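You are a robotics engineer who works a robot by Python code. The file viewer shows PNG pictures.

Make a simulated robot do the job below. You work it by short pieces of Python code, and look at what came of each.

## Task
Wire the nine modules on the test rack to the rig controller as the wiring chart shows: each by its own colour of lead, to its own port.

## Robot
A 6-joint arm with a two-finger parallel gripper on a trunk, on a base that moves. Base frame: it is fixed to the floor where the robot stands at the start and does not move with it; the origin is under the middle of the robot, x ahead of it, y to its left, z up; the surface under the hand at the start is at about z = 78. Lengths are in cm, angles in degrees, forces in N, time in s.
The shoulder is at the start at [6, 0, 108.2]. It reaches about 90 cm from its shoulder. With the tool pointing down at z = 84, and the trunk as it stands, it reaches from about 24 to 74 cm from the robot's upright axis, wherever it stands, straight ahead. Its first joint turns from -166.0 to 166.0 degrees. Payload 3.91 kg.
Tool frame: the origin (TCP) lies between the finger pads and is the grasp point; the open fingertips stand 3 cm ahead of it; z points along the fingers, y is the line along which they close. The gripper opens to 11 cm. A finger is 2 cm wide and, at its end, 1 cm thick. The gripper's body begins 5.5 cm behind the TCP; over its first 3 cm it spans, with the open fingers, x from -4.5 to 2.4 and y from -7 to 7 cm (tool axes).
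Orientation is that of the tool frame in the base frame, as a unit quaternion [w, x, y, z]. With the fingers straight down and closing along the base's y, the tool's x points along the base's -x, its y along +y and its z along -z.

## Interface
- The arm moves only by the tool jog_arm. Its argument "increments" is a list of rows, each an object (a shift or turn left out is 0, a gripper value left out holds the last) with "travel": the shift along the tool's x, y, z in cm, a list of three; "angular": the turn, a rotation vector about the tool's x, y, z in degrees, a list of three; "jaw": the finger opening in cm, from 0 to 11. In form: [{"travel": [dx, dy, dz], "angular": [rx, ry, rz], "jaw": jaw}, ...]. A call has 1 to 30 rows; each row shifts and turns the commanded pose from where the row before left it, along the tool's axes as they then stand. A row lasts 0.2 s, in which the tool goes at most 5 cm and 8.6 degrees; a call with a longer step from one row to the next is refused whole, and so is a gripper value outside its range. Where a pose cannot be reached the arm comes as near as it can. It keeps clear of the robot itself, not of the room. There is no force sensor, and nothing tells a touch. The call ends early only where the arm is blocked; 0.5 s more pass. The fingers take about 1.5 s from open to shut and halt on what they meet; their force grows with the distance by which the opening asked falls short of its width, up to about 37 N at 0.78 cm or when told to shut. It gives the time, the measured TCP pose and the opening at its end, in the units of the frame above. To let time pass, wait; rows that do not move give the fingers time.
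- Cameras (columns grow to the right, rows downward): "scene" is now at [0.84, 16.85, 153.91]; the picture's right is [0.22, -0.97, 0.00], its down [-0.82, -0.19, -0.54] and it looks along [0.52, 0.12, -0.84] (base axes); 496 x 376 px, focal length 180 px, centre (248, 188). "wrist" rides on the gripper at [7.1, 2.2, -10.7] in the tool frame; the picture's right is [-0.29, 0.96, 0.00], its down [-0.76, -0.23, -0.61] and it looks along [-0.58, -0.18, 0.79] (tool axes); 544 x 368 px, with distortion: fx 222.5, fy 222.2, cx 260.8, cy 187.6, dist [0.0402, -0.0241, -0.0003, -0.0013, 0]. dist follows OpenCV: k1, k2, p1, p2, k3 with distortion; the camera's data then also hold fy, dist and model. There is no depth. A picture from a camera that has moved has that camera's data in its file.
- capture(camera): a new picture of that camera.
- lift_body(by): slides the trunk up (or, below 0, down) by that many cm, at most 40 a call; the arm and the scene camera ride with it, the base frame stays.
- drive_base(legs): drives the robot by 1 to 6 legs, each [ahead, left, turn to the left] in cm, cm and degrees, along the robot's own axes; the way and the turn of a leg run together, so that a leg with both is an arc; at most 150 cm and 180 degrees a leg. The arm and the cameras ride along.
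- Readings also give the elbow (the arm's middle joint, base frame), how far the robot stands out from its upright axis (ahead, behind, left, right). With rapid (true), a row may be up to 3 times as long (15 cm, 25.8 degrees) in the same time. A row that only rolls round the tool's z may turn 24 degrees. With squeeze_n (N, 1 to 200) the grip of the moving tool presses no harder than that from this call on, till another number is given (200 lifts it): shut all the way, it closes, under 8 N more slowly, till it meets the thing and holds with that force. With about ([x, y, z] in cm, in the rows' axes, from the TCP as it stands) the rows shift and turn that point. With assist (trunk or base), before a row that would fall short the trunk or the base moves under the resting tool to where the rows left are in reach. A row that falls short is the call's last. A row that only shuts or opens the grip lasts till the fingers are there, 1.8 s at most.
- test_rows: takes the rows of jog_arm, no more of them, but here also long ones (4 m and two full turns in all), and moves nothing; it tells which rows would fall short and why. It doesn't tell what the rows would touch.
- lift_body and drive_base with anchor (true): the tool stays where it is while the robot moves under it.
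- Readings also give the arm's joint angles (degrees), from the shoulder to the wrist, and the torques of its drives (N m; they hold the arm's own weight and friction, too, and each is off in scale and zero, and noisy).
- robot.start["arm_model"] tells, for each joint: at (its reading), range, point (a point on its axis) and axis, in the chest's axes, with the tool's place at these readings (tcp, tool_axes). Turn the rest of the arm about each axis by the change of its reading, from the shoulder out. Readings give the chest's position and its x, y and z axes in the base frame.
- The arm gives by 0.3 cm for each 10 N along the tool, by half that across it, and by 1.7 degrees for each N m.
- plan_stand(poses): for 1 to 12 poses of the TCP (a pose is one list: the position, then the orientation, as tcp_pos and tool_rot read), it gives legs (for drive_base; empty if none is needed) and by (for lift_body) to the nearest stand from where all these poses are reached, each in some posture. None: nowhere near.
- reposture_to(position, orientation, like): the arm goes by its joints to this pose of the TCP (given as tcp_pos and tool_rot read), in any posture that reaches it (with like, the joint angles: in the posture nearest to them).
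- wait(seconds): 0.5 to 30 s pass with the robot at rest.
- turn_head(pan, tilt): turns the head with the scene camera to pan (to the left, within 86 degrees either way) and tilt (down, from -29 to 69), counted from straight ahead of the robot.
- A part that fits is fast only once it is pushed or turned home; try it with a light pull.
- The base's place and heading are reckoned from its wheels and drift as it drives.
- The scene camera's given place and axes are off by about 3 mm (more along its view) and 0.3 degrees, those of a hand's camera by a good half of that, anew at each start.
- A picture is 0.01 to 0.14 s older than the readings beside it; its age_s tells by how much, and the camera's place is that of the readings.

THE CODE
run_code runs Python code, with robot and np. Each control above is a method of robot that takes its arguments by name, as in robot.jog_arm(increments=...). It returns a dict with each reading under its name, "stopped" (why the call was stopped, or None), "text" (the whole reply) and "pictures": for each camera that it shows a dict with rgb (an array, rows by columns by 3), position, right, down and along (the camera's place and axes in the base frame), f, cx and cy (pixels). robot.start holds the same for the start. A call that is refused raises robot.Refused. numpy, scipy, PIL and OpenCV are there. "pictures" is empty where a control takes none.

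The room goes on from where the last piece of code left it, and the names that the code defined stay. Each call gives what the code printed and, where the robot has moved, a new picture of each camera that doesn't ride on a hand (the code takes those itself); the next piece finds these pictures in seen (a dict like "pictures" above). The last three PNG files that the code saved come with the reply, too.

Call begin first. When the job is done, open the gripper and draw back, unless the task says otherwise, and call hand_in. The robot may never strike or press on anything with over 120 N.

Request:
begin()

```text
The code runs in /workdir/runs/start0.
t: 0.0
tcp_pos: [43.31, -16.06, 114.04]
tool_rot: [0.0, 0.0, 1.0, 0.0]
finger_gap: 11.0
joint angles: [23.4, 17.7, 0.0, 83.0, 0.0, 79.3, -23.4]
joint torques: [1.88, -10.07, 0.37, -6.69, -0.03, -0.08, 0.1]
elbow: [13.38, -3.19, 144.11]
trunk travel left (down, up): [-52.2, 6.8]
robot x, y, heading: [-0.14, -0.42, 0.1]
stands out: [48.5, 29.6, 29.6, 29.6]
chest position: [0.08, 0.04, 108.23]
chest axes: [[1.0, 0.0, -0.0004], [0.0, 1.0, -0.0001], [0.0004, 0.0001, 1.0]]
head pan, tilt: [12.9, 57.5]
at 0 s; pictures: scene
```

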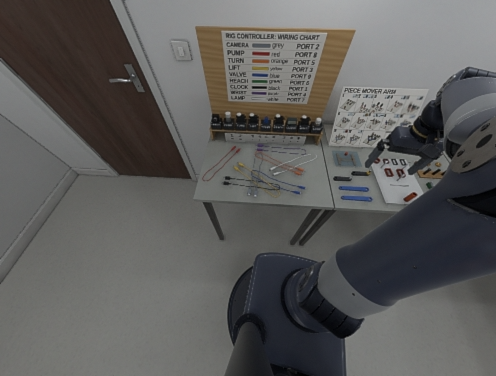

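```python
import numpy as np, cv2
from PIL import Image
print(robot.start.keys())
for k,v in robot.start.items():
    if k!='pictures': print(k, v)
p=robot.start['pictures']['scene']
print({k:v for k,v in p.items() if k!='rgb'})
im=p['rgb']
Image.fromarray(im[15:235,170:370]).resize((1200,1320),Image.BICUBIC).save('a.png')
r=robot.capture(camera='wrist')
p=r['pictures']['wrist']
print({k:v for k,v in p.items() if k!='rgb'})
Image.fromarray(p['rgb']).resize((1088,736),Image.BICUBIC).save('b.png')
```

```text
dict_keys(['stopped', 'text', 't', 'tcp_pos', 'tool_rot', 'finger_gap', 'joint angles', 'joint torques', 'elbow', 'trunk travel left (down, up)', 'robot x, y, heading', 'stands out', 'chest position', 'chest axes', 'head pan, tilt', 'pictures', 'arm_model'])
stopped None
text t: 0.0
tcp_pos: [43.31, -16.06, 114.04]
tool_rot: [0.0, 0.0, 1.0, 0.0]
finger_gap: 11.0
joint angles: [23.4, 17.7, 0.0, 83.0, 0.0, 79.3, -23.4]
joint torques: [1.88, -10.07, 0.37, -6.69, -0.03, -0.08, 0.1]
elbow: [13.38, -3.19, 144.11]
trunk travel left (down, up): [-52.2, 6.8]
robot x, y, heading: [-0.14, -0.42, 0.1]
stands out: [48.5, 29.6, 29.6, 29.6]
chest position: [0.08, 0.04, 108.23]
chest axes: [[1.0, 0.0, -0.0004], [0.0, 1.0, -0.0001], [0.0004, 0.0001, 1.0]]
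head pan, tilt: [12.9, 57.5]
t 0.0
tcp_pos [43.31, -16.06, 114.04]
tool_rot [0.0, 0.0, 1.0, 0.0]
finger_gap 11.0
joint angles [23.4, 17.7, 0.0, 83.0, 0.0, 79.3, -23.4]
joint torques [1.88, -10.07, 0.37, -6.69, -0.03, -0.08, 0.1]
elbow [13.38, -3.19, 144.11]
trunk travel left (down, up) [-52.2, 6.8]
robot x, y, heading [-0.14, -0.42, 0.1]
stands out [48.5, 29.6, 29.6, 29.6]
chest position [0.08, 0.04, 108.23]
chest axes [[1.0, 0.0, -0.0004], [0.0, 1.0, -0.0001], [0.0004, 0.0001, 1.0]]
head pan, tilt [12.9, 57.5]
arm_model {'at': [23.36, 17.68, 0.0, 83.03, -0.01, 79.29, -23.36], 'range': [[-164.0, 164.0], [-84.0, 118.0], [0.0, 0.0], [2.0, 152.0], [-164.0, 164.0], [-115.0, 115.0], [-172.0, 172.0]], 'point': [[5.96, -0.01, -16.54], [5.95, -0.02, 0.02], [8.99, -1.33, 10.42], [13.46, -3.27, 35.61], [22.65, -7.24, 30.67], [43.26, -16.14, 26.43], [43.26, -16.14, 19.43]], 'axis': [[0.0004, 0.0001, -1.0], [0.3966, 0.918, 0.0003], [0.0, 0.0, 0.0], [0.3966, 0.918, 0.0003], [0.9021, -0.3896, -0.1855], [0.3966, 0.918, 0.0002], [0.0004, 0.0001, -1.0]], 'slides': [False, False, False, False, False, False, False], 'tcp': [43.27, -16.14, 5.93], 'tool_axes': [[-1.0, 0.0001, -0.0004], [0.0001, 1.0, 0.0001], [0.0004, 0.0001, -1.0]]}
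{'position': array([  0.84,  16.85, 153.91]), 'right': array([ 0.2225, -0.9749,  0.    ]), 'down': array([-0.8223, -0.1877, -0.5373]), 'along': array([ 0.5238,  0.1195, -0.8434]), 'f': 179.9, 'cx': 248.0, 'cy': 188.0, 'age_s': 0.093}
{'position': array([ 36.21, -13.87, 124.65]), 'right': array([2.892e-01, 9.572e-01, 2.000e-04]), 'down': array([ 0.761 , -0.23  ,  0.6066]), 'along': array([ 0.5807, -0.1752, -0.795 ]), 'f': 222.5, 'cx': 260.8, 'cy': 187.6, 'fy': 222.2, 'dist': array([ 0.0402, -0.0241, -0.0003, -0.0013,  0.    ]), 'model': 'radial', 'age_s': 0.089}
at 0 s; pictures: a.png, b.png
```

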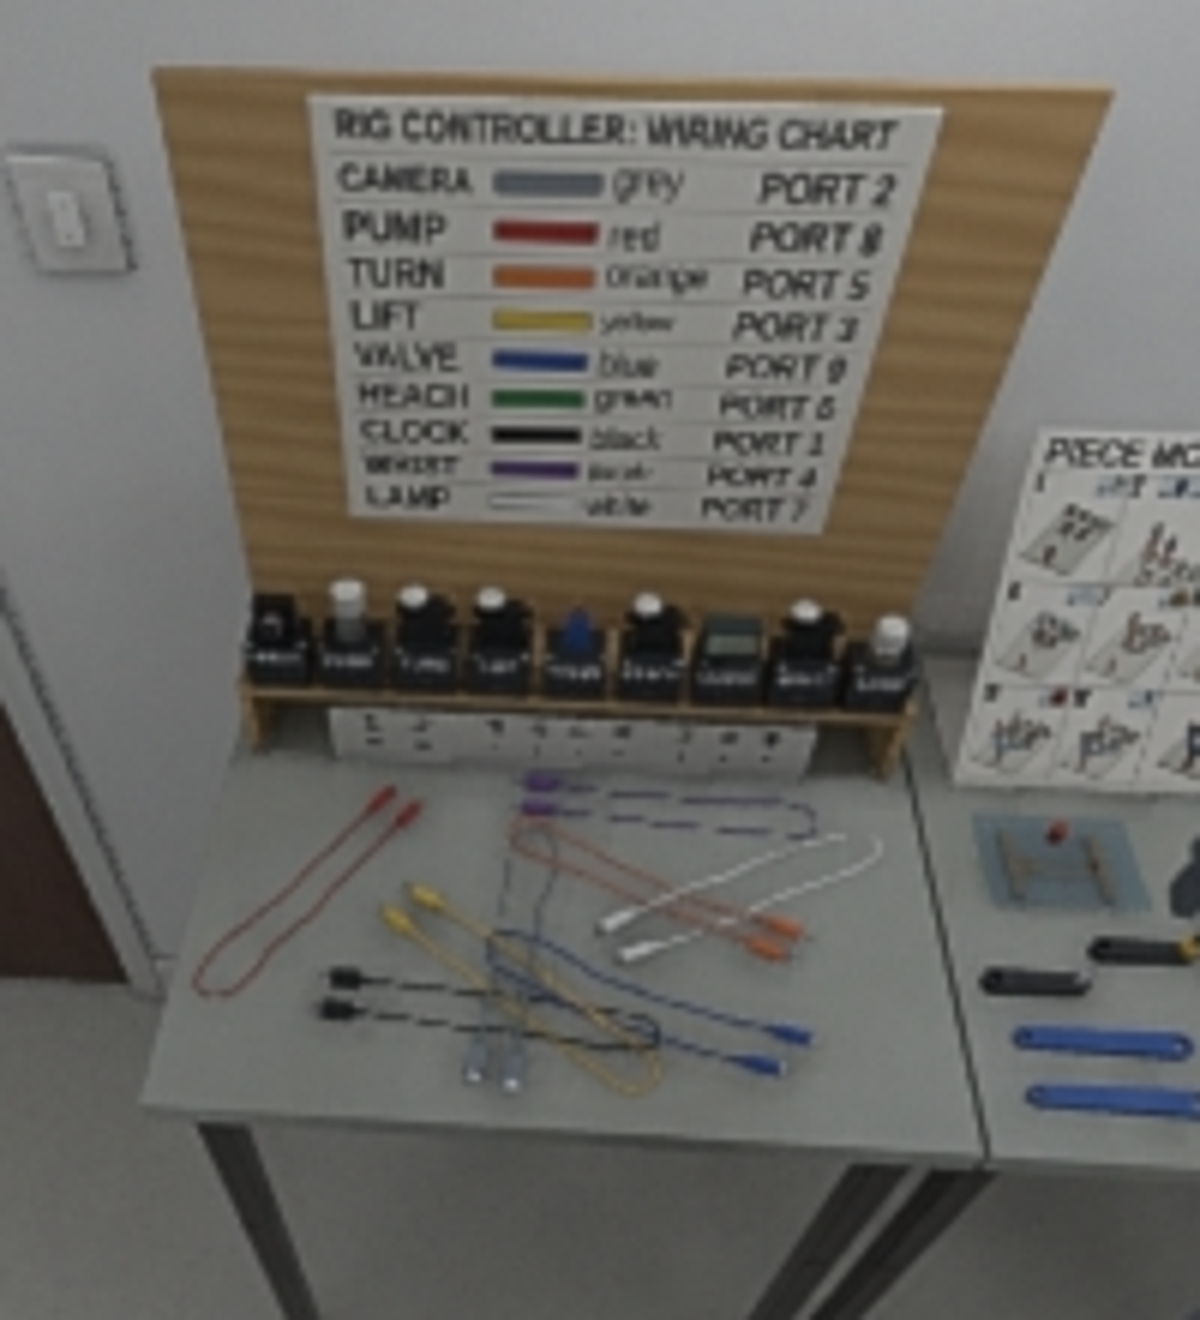

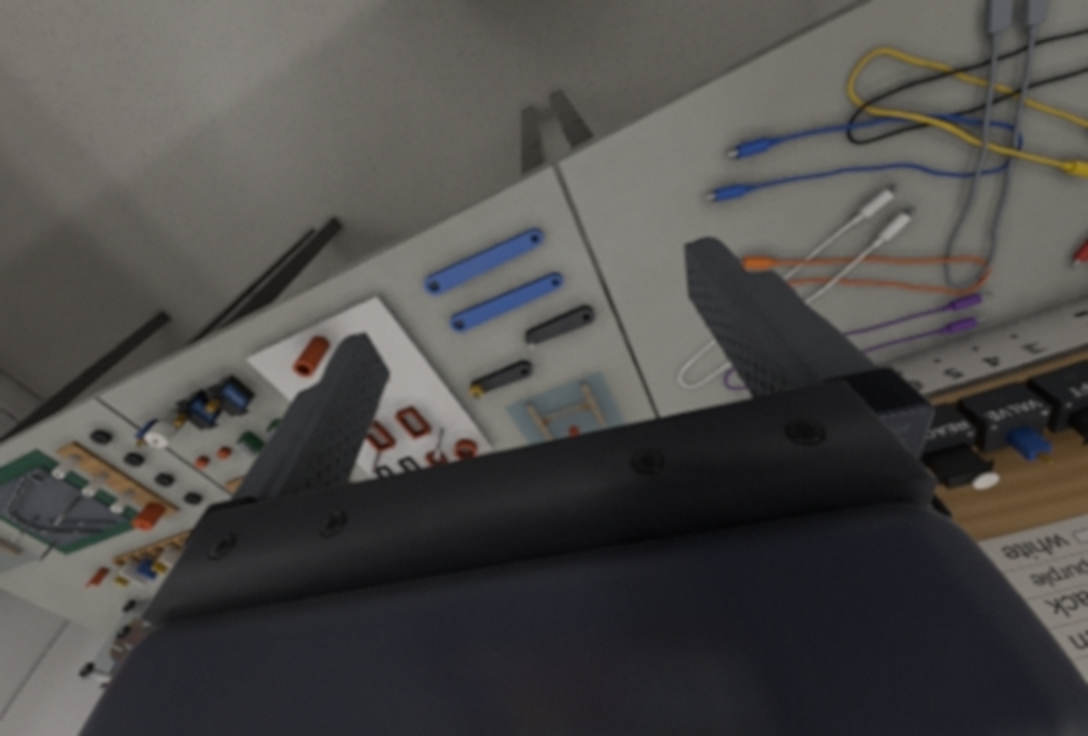

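```python
from scipy.spatial.transform import Rotation as Rot
import time, pickle
def q2R(q): return Rot.from_quat([q[1],q[2],q[3],q[0]]).as_matrix()
def R2q(R):
    q=Rot.from_matrix(R).as_quat(); return [float(q[3]),float(q[0]),float(q[1]),float(q[2])]
def camK(p):
    return np.array([[p['f'],0,p['cx']],[0,p.get('fy',p['f']),p['cy']],[0,0,1.]]), np.array(p.get('dist',np.zeros(5)),float)
def camR(p): return np.array([p['right'],p['down'],p['along']]).T
def ray(p,u,v):
    K,d=camK(p)
    xy=cv2.undistortPoints(np.array([[[u,v]]],float),K,d)[0,0]
    r=camR(p)@np.array([xy[0],xy[1],1.]); return r/np.linalg.norm(r)
def onz(p,u,v,z):
    r=ray(p,u,v); o=np.array(p['position']); return o+r*(z-o[2])/r[2]
def proj(p,P):
    K,d=camK(p); P=np.atleast_2d(np.array(P,float))
    c=(P-np.array(p['position']))@camR(p)
    uv,_=cv2.projectPoints(c,np.zeros(3),np.zeros(3),K,d); return uv[:,0,:]
def tri(obs):
    A=np.zeros((3,3));b=np.zeros(3)
    for p,u,v in obs:
        r=ray(p,u,v);M=np.eye(3)-np.outer(r,r);A+=M;b+=M@np.array(p['position'])
    X=np.linalg.solve(A,b)
    return X,[np.round(proj(p,X)[0]-[u,v],1) for p,u,v in obs]
def save(p,name,s=2,box=None,gain=1.0):
    im=p['rgb'] if isinstance(p,dict) else p
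    if box is not None: im=im[box[1]:box[3],box[0]:box[2]]
    if gain!=1: im=(255*(im/255.)**(1/gain)).astype(np.uint8)
    Image.fromarray(im).resize((int(im.shape[1]*s),int(im.shape[0]*s)),Image.BICUBIC).save(name)
p0=robot.start['pictures']['scene']
for uv in [(143,1102),(985,1160),(905,770),(240,750),(335,760),(805,778)]:
    print(uv,onz(p0,170+uv[0]/6,15+uv[1]/6,78).round(1))
r=robot.turn_head(pan=-40,tilt=45); print(r['text'])
pa=robot.capture(camera='scene')['pictures']['scene']; save(pa,'a.png',3)
r=robot.turn_head(pan=60,tilt=40)
pb=robot.capture(camera='scene')['pictures']['scene']; save(pb,'b.png',2)
r=robot.turn_head(pan=10,tilt=45)
```

```text
(143, 1102) [36.2 51.7 78. ]
(985, 1160) [ 46.  -14.1  78. ]
(905, 770) [88.3 -7.6 78. ]
(240, 750) [76.3 57.6 78. ]
(335, 760) [77.1 47.9 78. ]
(805, 778) [85.  2. 78.]
t: 1.6
tcp_pos: [43.31, -16.06, 114.04]
tool_rot: [0.0, 0.0, 1.0, 0.0]
finger_gap: 11.0
joint angles: [23.4, 17.7, 0.0, 83.0, 0.0, 79.3, -23.4]
joint torques: [1.79, -10.78, 0.54, -6.51, -0.05, -0.14, 0.14]
elbow: [13.38, -3.19, 144.11]
trunk travel left (down, up): [-52.2, 6.8]
robot x, y, heading: [-0.14, -0.42, 0.1]
stands out: [48.5, 29.6, 29.6, 29.6]
chest position: [0.08, 0.03, 108.23]
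chest axes: [[1.0, 0.0, -0.0004], [0.0, 1.0, -0.0001], [0.0004, 0.0001, 1.0]]
head pan, tilt: [-40.0, 45.1]
at 5 s; pictures: scene, a.png, b.png
```

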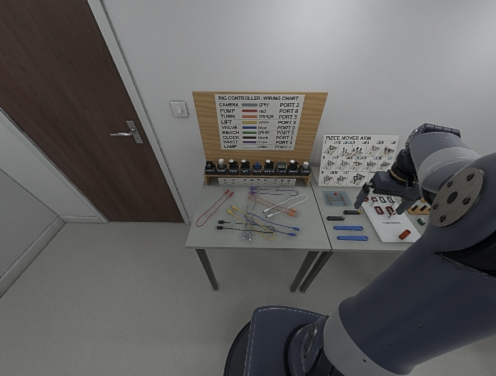

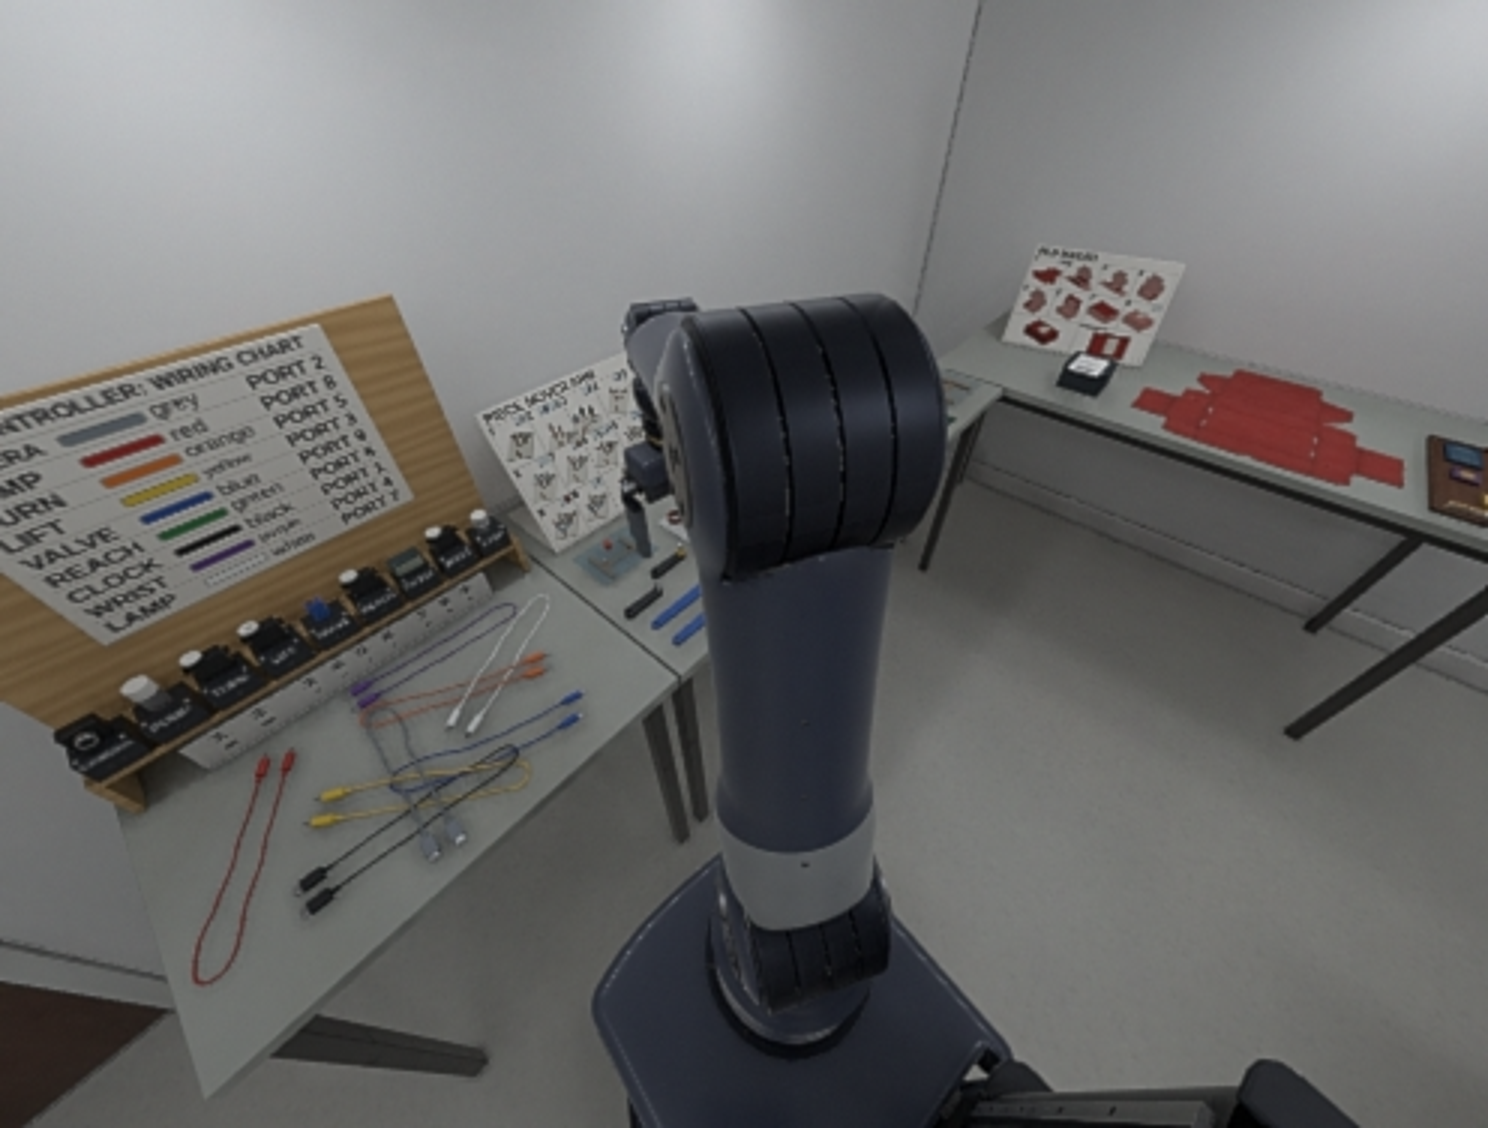

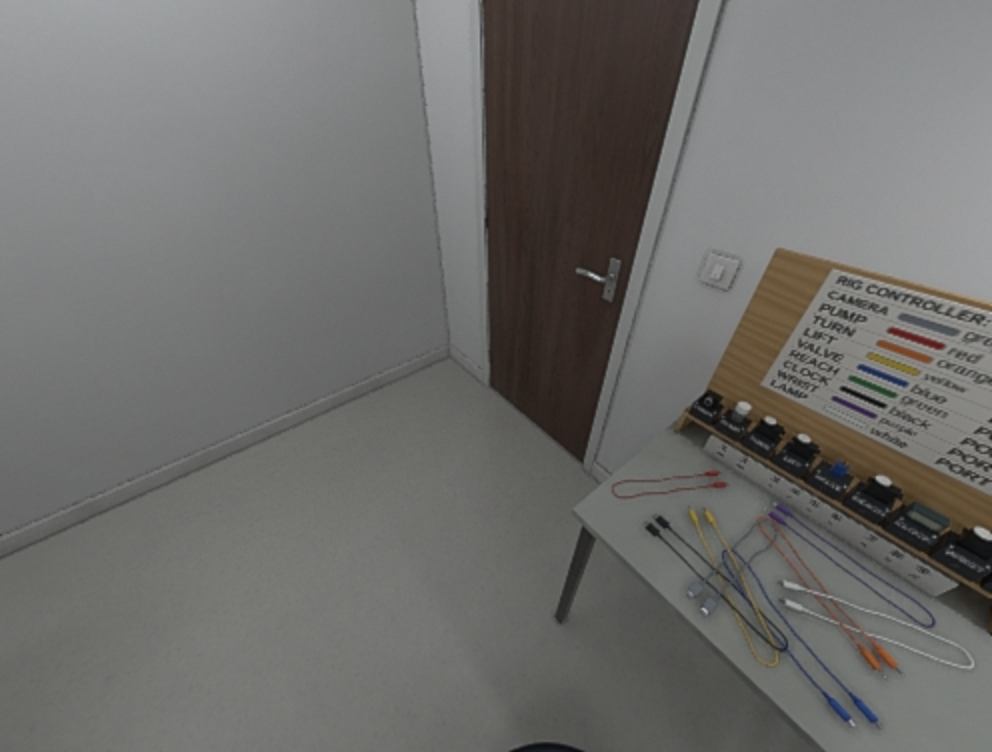

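```python
r=robot.drive_base(legs=[[0,14,0],[0,0,8.4],[6,0,0]])
print(r['text'])
ST={}
def upd(r):
    ST['r']=r; ST['p']=np.array(r['tcp_pos'],float); ST['R']=q2R(r['tool_rot']); return r
upd(r)
print(ST)if False else None
r=robot.turn_head(pan=-10,tilt=50)
```

```text
t: 8.2
tcp_pos: [51.04, 5.02, 114.06]
tool_rot: [0.0, -0.071, 0.997, 0.001]
finger_gap: 11.0
joint angles: [23.3, 17.7, 0.0, 83.0, 0.0, 79.3, -23.3]
joint torques: [1.79, -10.81, 0.2, -6.69, 0.0, -0.05, 0.17]
elbow: [19.67, 13.51, 143.98]
trunk travel left (down, up): [-52.2, 6.8]
robot x, y, heading: [5.88, 15.11, 8.2]
stands out: [48.5, 29.6, 29.6, 29.6]
chest position: [5.9, 14.89, 108.24]
chest axes: [[0.9898, 0.1425, -0.0006], [-0.1425, 0.9898, -0.0001], [0.0006, 0.0002, 1.0]]
head pan, tilt: [10.0, 45.0]
at 9 s; pictures: scene
```

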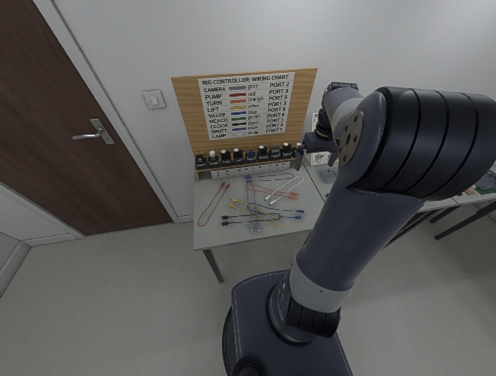

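```python
W0=np.array([5.88,15.11,0.]); WR=Rot.from_euler('z',8.4,degrees=True).as_matrix()
def toW(P): return WR.T@(np.array(P,float)-W0)
def toB(P): return WR@np.array(P,float)+W0
def picW(p):
    q=dict(p); q['position']=toW(p['position'])
    for k in ('right','down','along'): q[k]=WR.T@np.array(p[k])
    return q
def upd(r):
    ST['r']=r; ST['p']=toW(r['tcp_pos']); ST['R']=WR.T@q2R(r['tool_rot']); ST['gap']=r['finger_gap']; return r
def sync():
    ST['cp']=ST['p'].copy(); ST['cR']=ST['R'].copy()
R0=np.diag([-1.,1,-1])
def Rz(a): return Rot.from_euler('z',a,degrees=True).as_matrix()
def Ry(a): return Rot.from_euler('y',a,degrees=True).as_matrix()
def Rx(a): return Rot.from_euler('x',a,degrees=True).as_matrix()
def ori(yaw=0,pitch=0,roll=0): return Rz(yaw)@Ry(-pitch)@R0@Rz(roll)
def mkrows(wps,step=3.5,astep=7,p=None,R=None,jaw=None):
    p=ST['cp'].copy() if p is None else np.array(p,float); R=ST['cR'].copy() if R is None else R
    rows=[];poses=[]
    for P,Q in wps:
        P=p.copy() if P is None else np.array(P,float); Q=R.copy() if Q is None else Q
        rv=Rot.from_matrix(R.T@Q).as_rotvec()
        n=int(max(1,np.ceil(np.linalg.norm(P-p)/step),np.ceil(np.degrees(np.linalg.norm(rv))/astep)))
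        d=(P-p)/n; dR=Rot.from_rotvec(rv/n).as_matrix()
        for i in range(n):
            row={'travel':[float(x) for x in R.T@d],'angular':[float(x) for x in np.degrees(rv/n)]}
            if jaw is not None: row['jaw']=float(jaw)
            rows.append(row); p=p+d; R=R@dR; poses.append((p.copy(),R.copy()))
    return rows,poses
def err():
    return (ST['p']-ST['cp']), np.degrees(Rot.from_matrix(ST['R']@ST['cR'].T).as_rotvec())
def status():
    e,a=err()
    print('t',ST['r']['t'],'p',ST['p'].round(2),'err',e.round(2),a.round(1),'gap',ST['gap'],'J',ST['r']['joint angles'],'stop',ST['r']['stopped'])
def path(wps,step=3.5,astep=7,jaw=None,quiet=False,**kw):
    rows,poses=mkrows(wps,step,astep,jaw=jaw)
    for i in range(0,len(rows),30):
        r=upd(robot.jog_arm(increments=rows[i:i+30],**kw))
        ST['cp'],ST['cR']=poses[min(i+30,len(rows))-1]
        if r['stopped']:
            status(); print(r['text']); sync(); raise RuntimeError('stopped: '+str(r['stopped']))
    if not quiet: status()
def go(P=None,R=None,**kw): path([(P,R)],**kw)
def test(wps,**kw):
    rows,_=mkrows(wps,step=400,astep=400,**kw)
    rows,_=mkrows(wps,step=15,astep=30,**kw)
    r=robot.test_rows(increments=rows[:30]); print(r['text']); return r
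def grip(j,**kw):
    r=upd(robot.jog_arm(increments=[{'jaw':float(j)}],**kw)); return r['finger_gap']
def cap(c='wrist'):
    r=robot.capture(camera=c); p=picW(r['pictures'][c]); p['tcp']=ST['p'].copy(); p['R']=ST['R'].copy(); return p
upd(r); sync(); status()
print(ST['R'].round(3))
test([([45,0,105],ori(0,0)),([50,0,100],ori(0,-25))])
```

```text
t 9.4 p [ 43.19 -16.58 114.08] err [0. 0. 0.] [0. 0. 0.] gap 11.0 J [23.3, 17.7, 0.0, 83.0, 0.0, 79.3, -23.3] stop None
[[-1.     0.004  0.   ]
 [ 0.004  1.     0.002]
 [-0.     0.002 -1.   ]]
every row is in reach
at 9 s; pictures: scene
```

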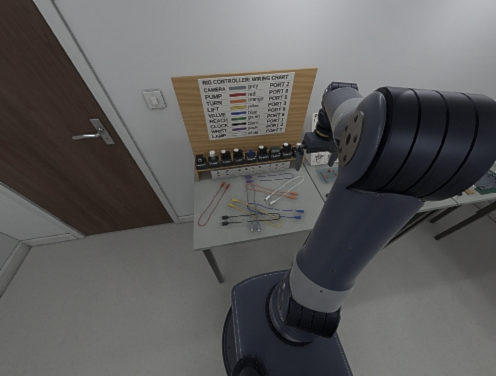

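```python
go([45,0,102],ori(0,0))
w1=cap(); save(w1['rgb'][::-1,::-1],'a.png',2.5)
go([58,0,98],ori(0,35))
w2=cap(); save(w2['rgb'][::-1,::-1],'b.png',2.5)
```

```text
t 11.7 p [ 44.8    0.29 102.05] err [-0.2   0.29  0.05] [ 0.1 -0.  -0.3] gap 11.0 J [-1.0, 23.7, 0.0, 97.9, 0.0, 58.4, 1.0] stop None
t 13.1 p [ 5.804e+01 -7.000e-02  9.786e+01] err [ 0.04 -0.07 -0.14] [ 0.   0.2 -0.1] gap 11.0 J [-0.4, 34.2, 0.0, 99.1, -0.3, 11.9, 0.5] stop None
at 13 s; pictures: scene, a.png, b.png
```

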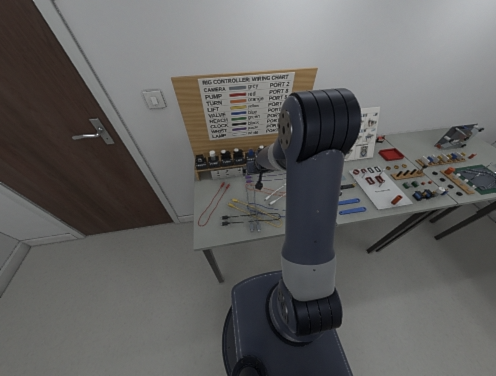

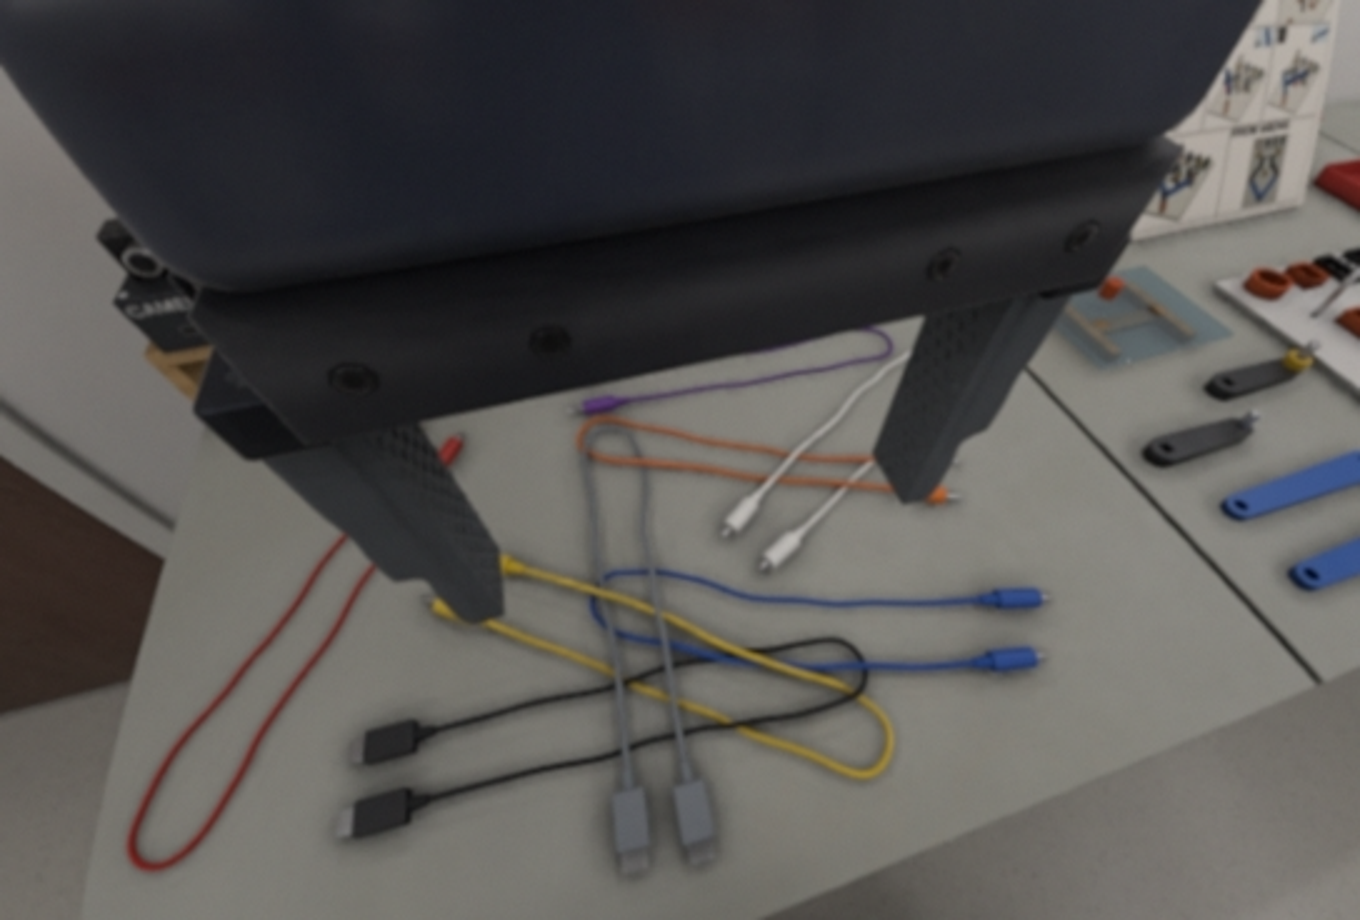

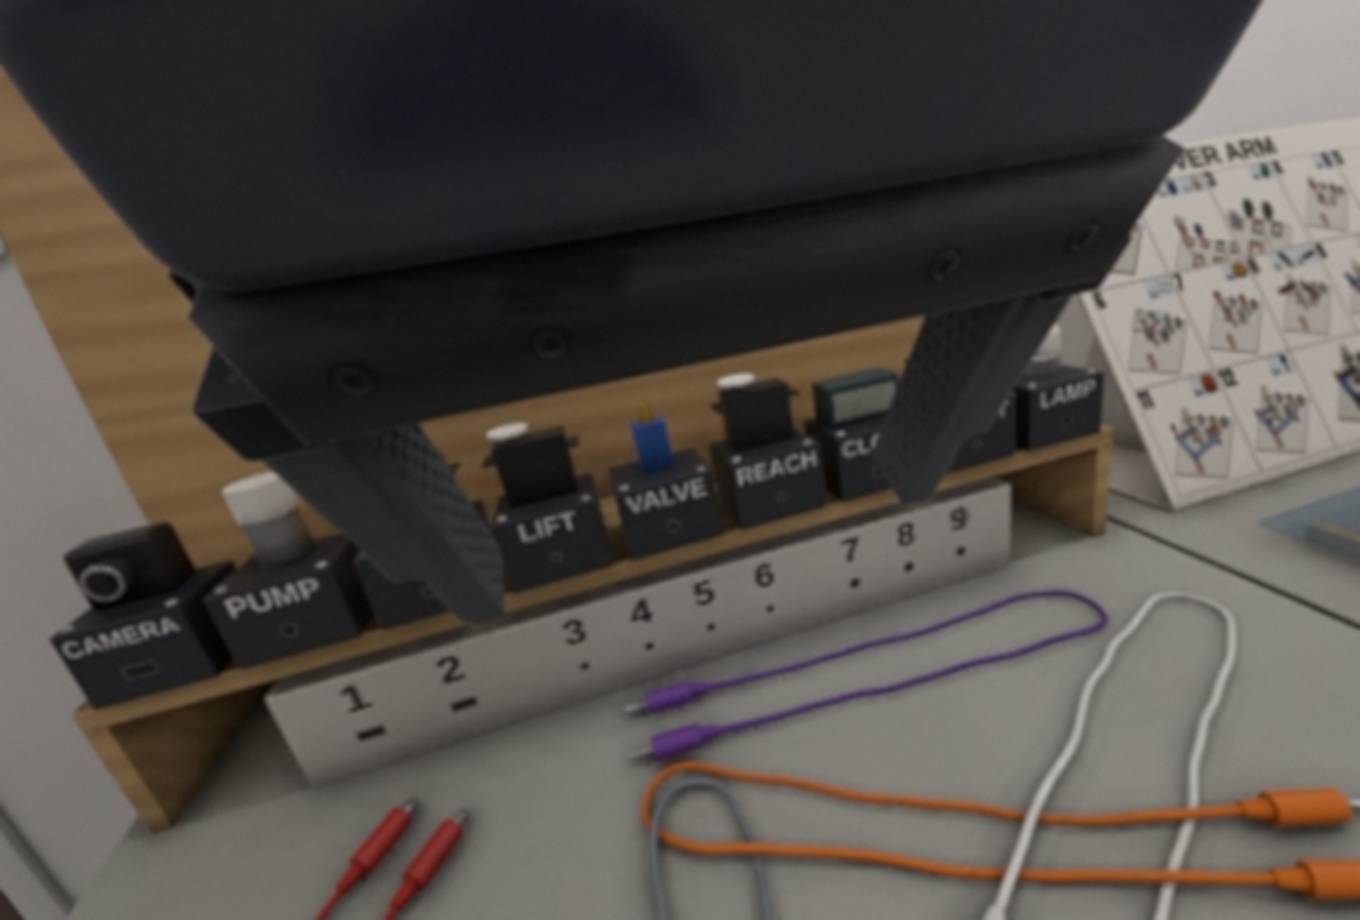

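```python
go([45,10,110],ori(0,0))
go([30,38,112],ori(45,0))
ps=[]
for pan,tilt in [(-45,35),(-86,35),(-20,65)]:
    robot.turn_head(pan=pan,tilt=tilt); ps.append(cap('scene'))
for p,n in zip(ps,'abc'): save(p,n+'.png',3,gain=1.3)
```

```text
t 14.9 p [ 45.08  10.31 109.95] err [ 0.08  0.31 -0.05] [-0.4 -0.2 -0. ] gap 11.0 J [-15.4, 19.5, 0.0, 88.2, -0.5, 72.2, 15.5] stop None
t 17.9 p [ 30.08  38.16 112.07] err [0.08 0.16 0.07] [-0.4  0.  -0.3] gap 11.0 J [-58.1, 25.5, 0.0, 76.3, -0.2, 78.4, 13.2] stop None
at 23 s; pictures: scene, a.png, b.png, c.png
```

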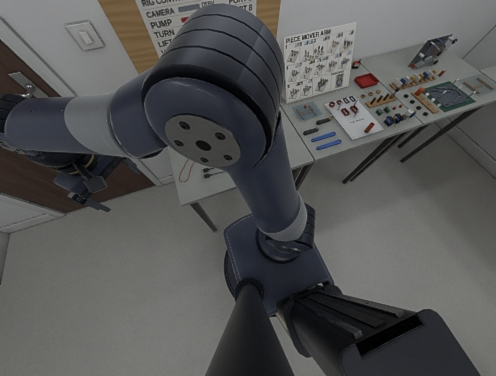

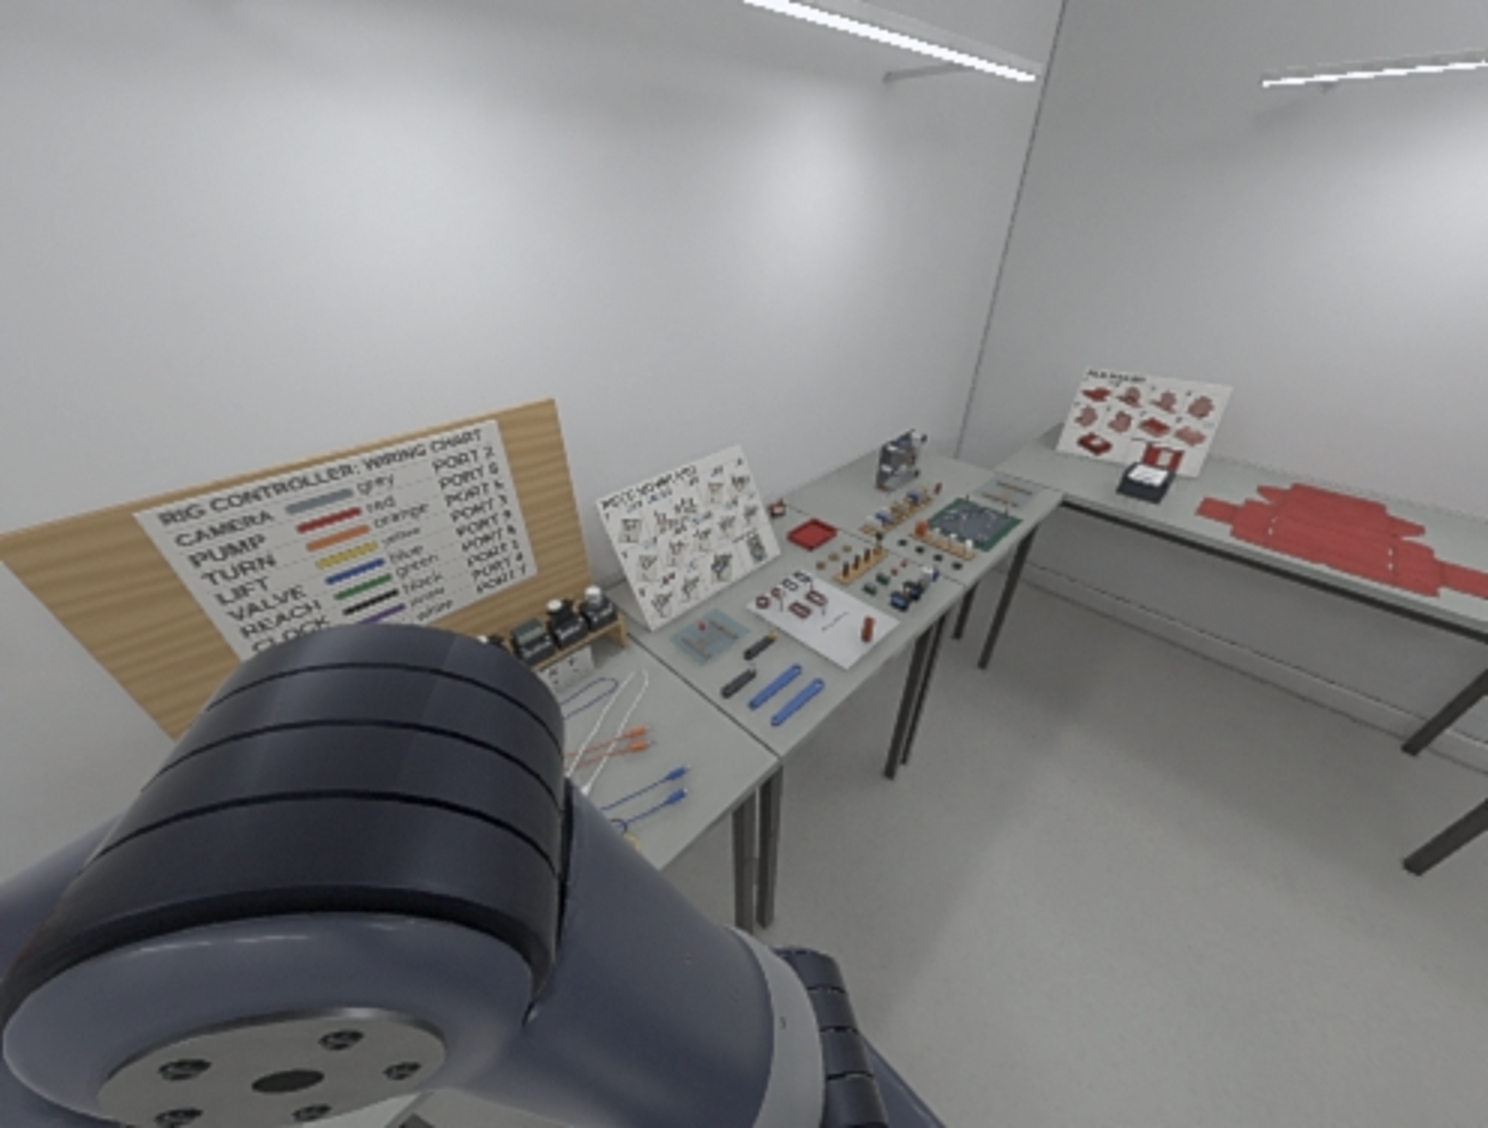

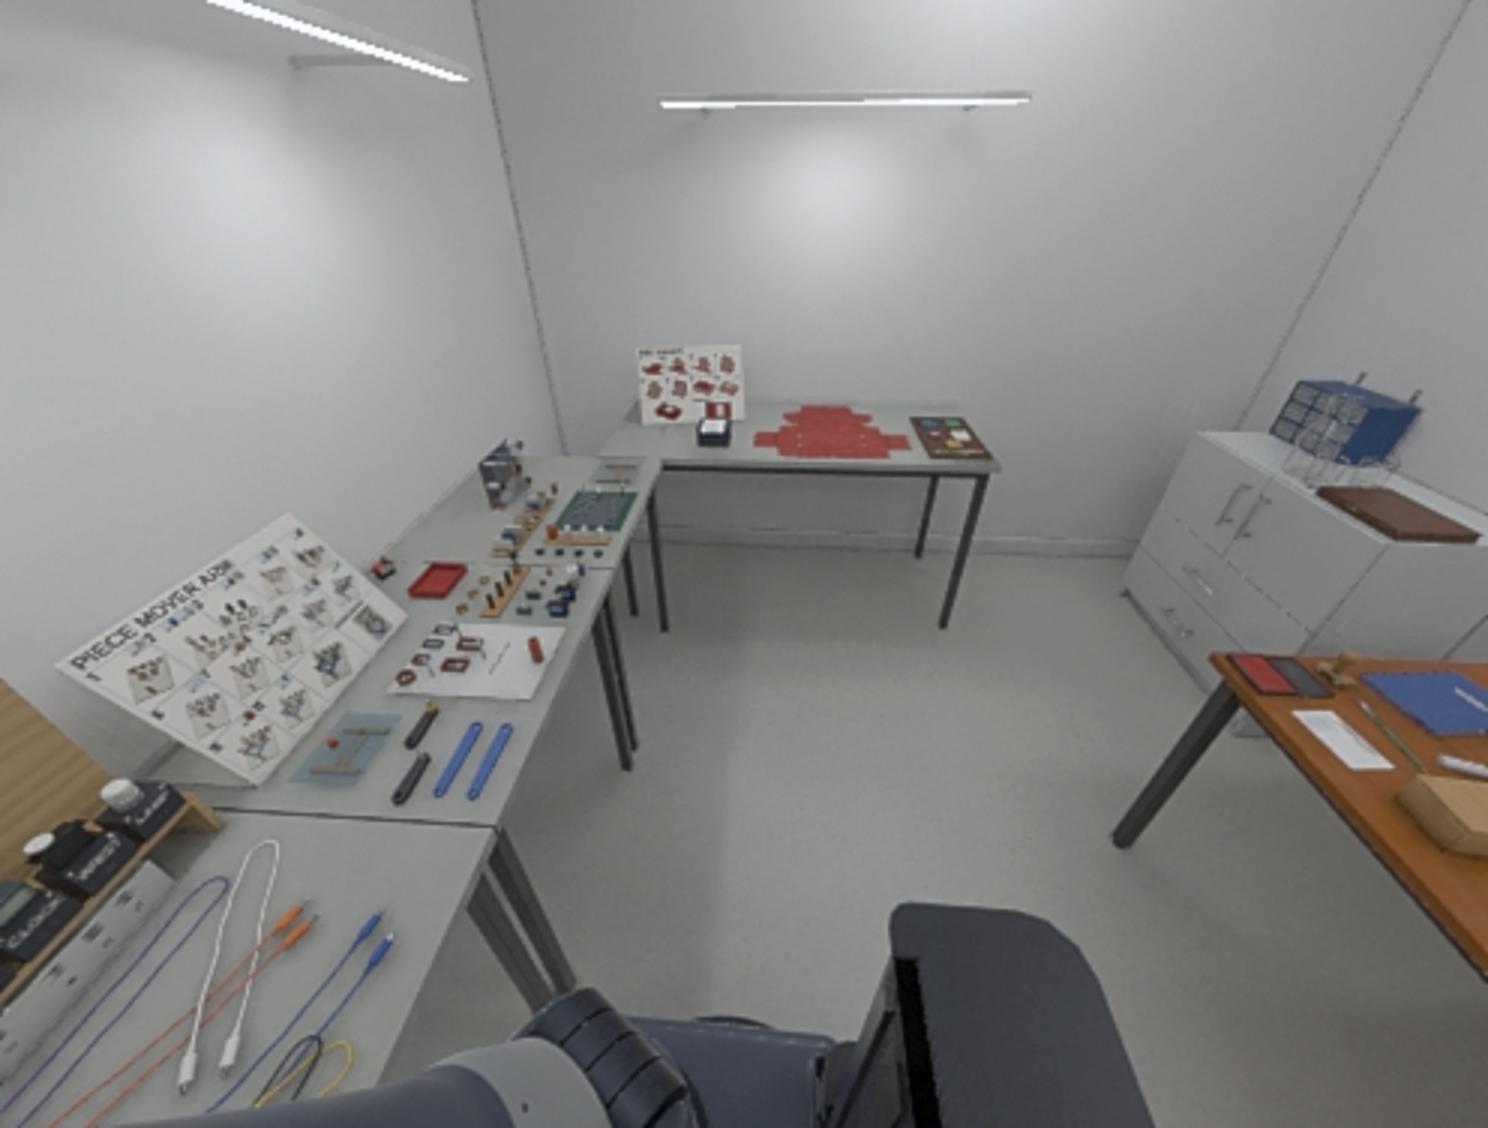

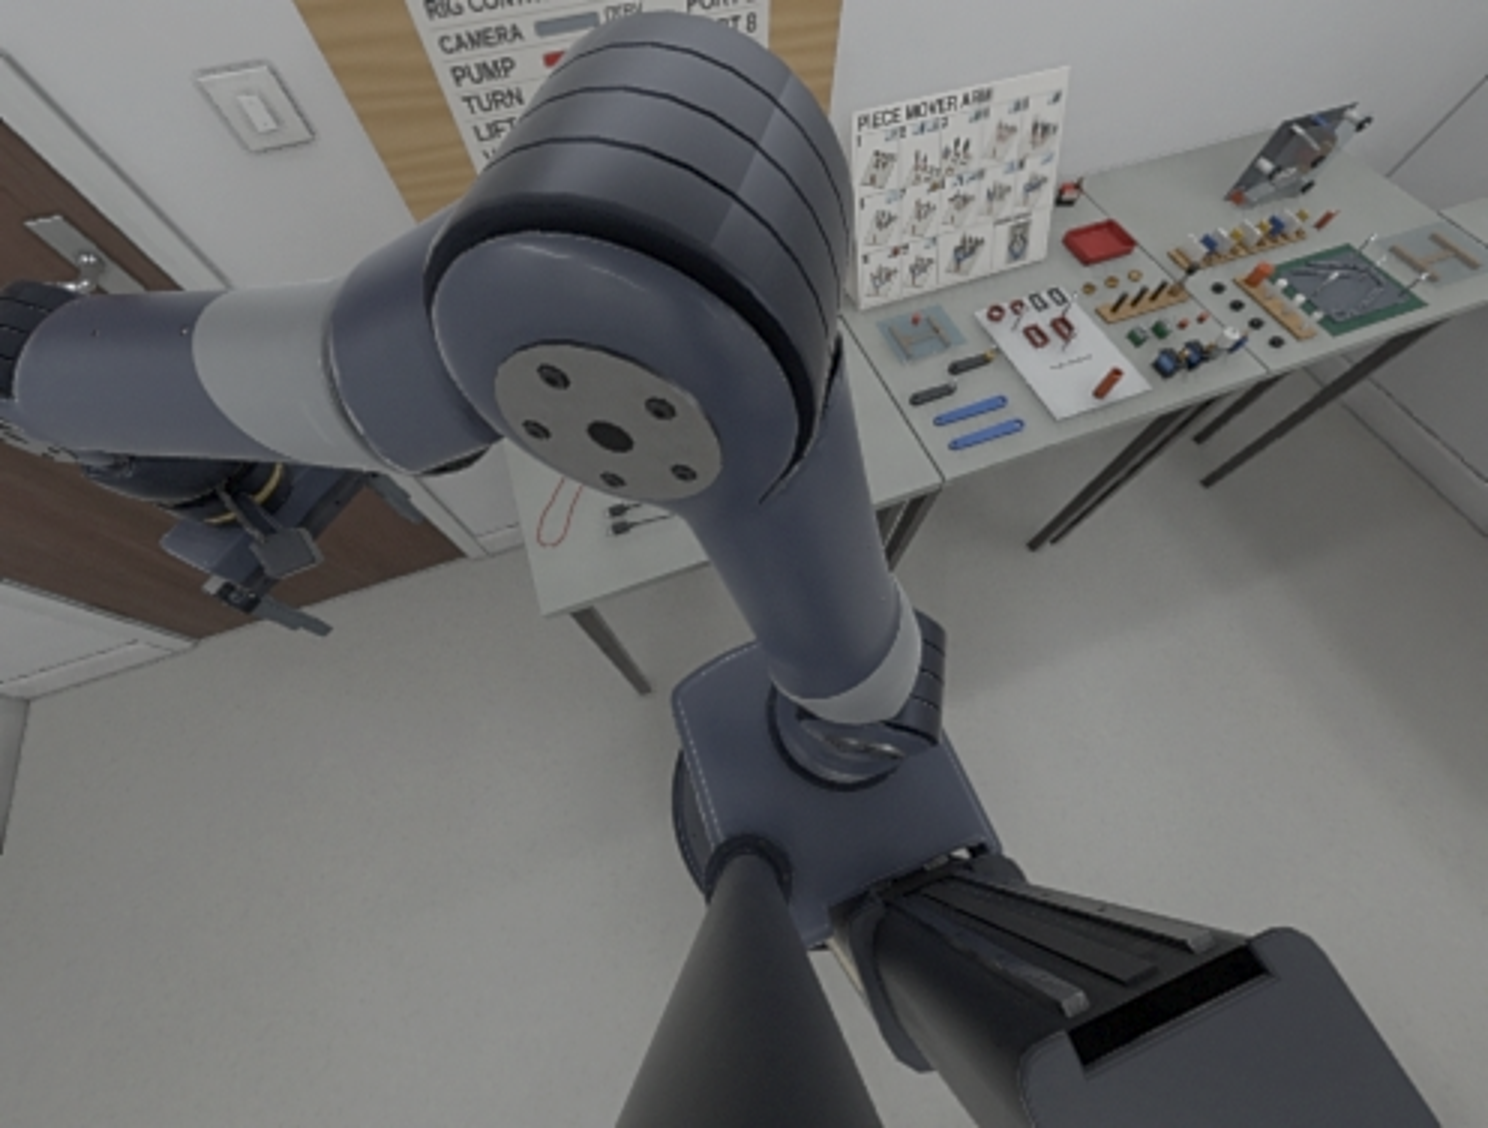

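```python
go([45,0,110],ori(0,0))
AM=robot.start['arm_model']
def fk(J,chest=None):
    T=np.eye(4); pts=[]
    for i in range(7):
        ax=np.array(AM['axis'][i]); 
        if np.linalg.norm(ax)<0.5: continue
        ax=ax/np.linalg.norm(ax); pt=np.array(AM['point'][i]); Rr=Rot.from_rotvec(ax*np.radians(J[i]-AM['at'][i])).as_matrix()
        pts.append(T[:3,:3]@pt+T[:3,3])
        M=np.eye(4);M[:3,:3]=Rr;M[:3,3]=pt-Rr@pt; T=T@M
    p=T[:3,:3]@np.array(AM['tcp'])+T[:3,3]; R=T[:3,:3]@np.array(AM['tool_axes']).T
    return p,R,pts
from scipy.optimize import least_squares
def chestW():
    r=ST['r']; return toW(r['chest position']), WR.T@np.array(r['chest axes']).T
def ik(P,R,J0,cz=None):
    c,CR=chestW()
    if cz is not None: c=c.copy(); c[2]=cz
    idx=[0,1,3,4,5,6]
    def f(x):
        J=np.zeros(7);J[idx]=x;p,Q,_=fk(J)
        return np.r_[(CR@p+c-P),20*Rot.from_matrix(CR@Q@R.T).as_rotvec()]
    s=least_squares(f,np.array(J0,float)[idx]); J=np.zeros(7);J[idx]=s.x
    return J.round(1),round(float(np.linalg.norm(s.fun)),2)
print(fk(ST['r']['joint angles'])[0]+chestW()[0])
for cz in (108,95,83,75):
    for P in ([71,0,83],[71,22,83],[71,28,92],[71,0,92],[55,0,81],[45,0,81]):
        print(cz,P,ik(np.array(P),ori(0,35),[0,50,0,80,0,30,0],cz))
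```

```text
t 25.9 p [ 44.8    0.16 110.09] err [-0.2   0.16  0.09] [0.  0.1 0.2] gap 11.0 J [-0.7, 17.1, 0.0, 91.1, 0.0, 71.9, 0.2] stop None
[ 44.63165213   0.24786761 110.10089724]
108 [71, 0, 83] (array([-0.5, 65.6,  0. , 69.8, -0.8,  9.7,  1. ]), 0.0)
108 [71, 22, 83] (array([-22.8,  70.5,   0. ,  57.7, -35. ,  22.6,  51.7]), 0.0)
108 [71, 28, 92] (array([-28.1,  64.6,   0. ,  51.7, -27.7,  35.2,  46.7]), 0.0)
108 [71, 0, 92] (array([-0.5, 55.2,  0. , 71.3, -0.4, 18.4,  0.6]), 0.0)
108 [55, 0, 81] (array([ -0.6,  56.9,   0. , 103.4,   0.8, -15.2,  -0.4]), 0.0)
108 [45, 0, 81] (array([ -0.7,  54.6,   0. , 121.2,   0.6, -30.9,  -0. ]), 0.0)
95 [71, 0, 83] (array([-0.5, 51.2,  0. , 70.8, -0.4, 23. ,  0.5]), 0.0)
95 [71, 22, 83] (array([-22.8,  57.2,   0. ,  58.9, -23.7,  33.3,  39. ]), 0.0)
95 [71, 28, 92] (array([-28.1,  54.9,   0. ,  46.5, -20.9,  48.8,  37.6]), 0.0)
95 [71, 0, 92] (array([-0.5, 43.7,  0. , 66.8, -0.2, 34.4,  0.4]), 0.0)
95 [55, 0, 81] (array([ -0.6,  36.2,   0. , 105.8,  -3.9,   2.9,   4.2]), 0.0)
95 [45, 0, 81] (array([ -0.7,  27.2,   0. , 124.3,   2.5,  -6.5,  -2. ]), 0.0)
83 [71, 0, 83] (array([-0.5, 41.8,  0. , 64.6, -0.2, 38.6,  0.4]), 0.0)
83 [71, 22, 83] (array([-22.8,  48.9,   0. ,  52.2, -17.4,  47.4,  30.9]), 0.0)
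83 [71, 28, 92] (array([-28.1,  51.6,   0. ,  31.9, -17.1,  65.7,  30.6]), 0.0)
83 [71, 0, 92] (array([-0.5, 37.9,  0. , 55.1, -0.2, 51.9,  0.3]), 0.0)
83 [55, 0, 81] (array([ -0.6,  21.2,   0. , 100.5,  -0.5,  23.2,   0.8]), 0.0)
83 [45, 0, 81] (array([ -0.7,   7.2,   0. , 117.8,  -0.8,  20. ,   1.2]), 0.0)
75 [71, 0, 83] (array([-0.5, 38.2,  0. , 56.4, -0.2, 50.4,  0.3]), 0.0)
75 [71, 22, 83] (array([-22.8,  46.2,   0. ,  43.1, -14.9,  58.7,  26.7]), 0.0)
75 [71, 28, 92] (array([-28.1,  55.9,   0. ,  10.1, -15.7,  82.5,  25.5]), 0.0)
75 [71, 0, 92] (array([-0.5, 37.5,  0. , 42.1, -0.1, 65.4,  0.3]), 0.0)
75 [55, 0, 81] (array([-0.6, 14.7,  0. , 93.2, -0.3, 37.1,  0.6]), 0.0)
75 [45, 0, 81] (array([ -0.7,  -0.8,   0. , 109.4,  -0.5,  36.4,   0.8]), 0.0)
at 26 s; pictures: scene
```

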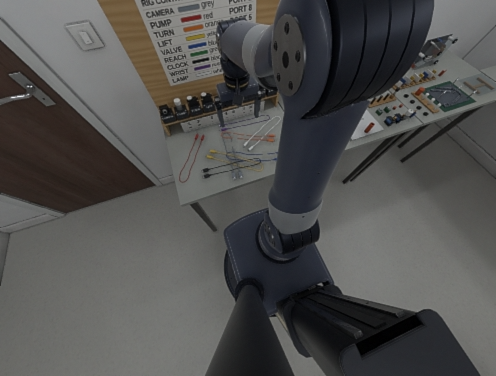

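```python
r=upd(robot.lift_body(by=-10)); sync(); status()
r=upd(robot.lift_body(by=-12,anchor=True)); sync(); status(); print(r['chest position'])
robot.turn_head(pan=-12,tilt=42)
def settle(s=0.5): 
    upd(robot.wait(seconds=s))
SV=[]
for y in (20,7,-7,-20,-29):
    go([63,y,92],ori(0,35),quiet=True); settle(); status(); SV.append(cap())
def rot180(p): return p['rgb'][::-1,::-1]
for i,n in zip((0,2,4),'abc'): save(SV[i]['rgb'][::-1,::-1][120:],n+'.png',2.8,gain=1.3)
```

```text
t 27.7 p [4.4650e+01 9.0000e-02 1.0001e+02] err [0. 0. 0.] [0. 0. 0.] gap 11.0 J [-0.7, 17.1, 0.0, 91.1, 0.0, 71.9, 0.3] stop None
t 29.9 p [ 4.4500e+01 -4.0000e-02  1.0016e+02] err [0. 0. 0.] [0. 0. 0.] gap 11.0 J [-0.6, 12.7, 0.0, 75.6, 0.0, 91.8, 0.2] stop None
[5.72, 14.89, 86.56]
t 34.7 p [63.28 19.94 91.79] err [ 0.28 -0.06 -0.21] [-0.2 -0.1 -0.4] gap 11.0 J [-24.2, 33.3, 0.0, 68.7, -19.0, 47.1, 33.4] stop None
t 37.2 p [63.32  6.85 91.97] err [ 0.32 -0.15 -0.03] [-0.2 -0.1 -0.3] gap 11.0 J [-9.2, 27.7, 0.0, 76.7, -8.3, 41.2, 13.8] stop None
t 38.9 p [63.23 -7.08 92.04] err [ 0.23 -0.08  0.04] [-0.1 -0.  -0.4] gap 11.0 J [8.2, 27.6, 0.0, 76.9, 7.0, 40.9, -12.0] stop None
t 40.7 p [ 63.13 -20.09  91.96] err [ 0.13 -0.09 -0.04] [-0.1 -0.  -0.4] gap 11.0 J [23.3, 32.8, 0.0, 69.3, 18.0, 46.5, -32.0] stop None
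t 42.4 p [ 63.13 -29.1   91.93] err [ 0.13 -0.1  -0.07] [-0.1 -0.  -0.4] gap 11.0 J [32.1, 39.5, 0.0, 58.5, 22.2, 53.4, -40.8] stop None
at 42 s; pictures: scene, a.png, b.png, c.png
```

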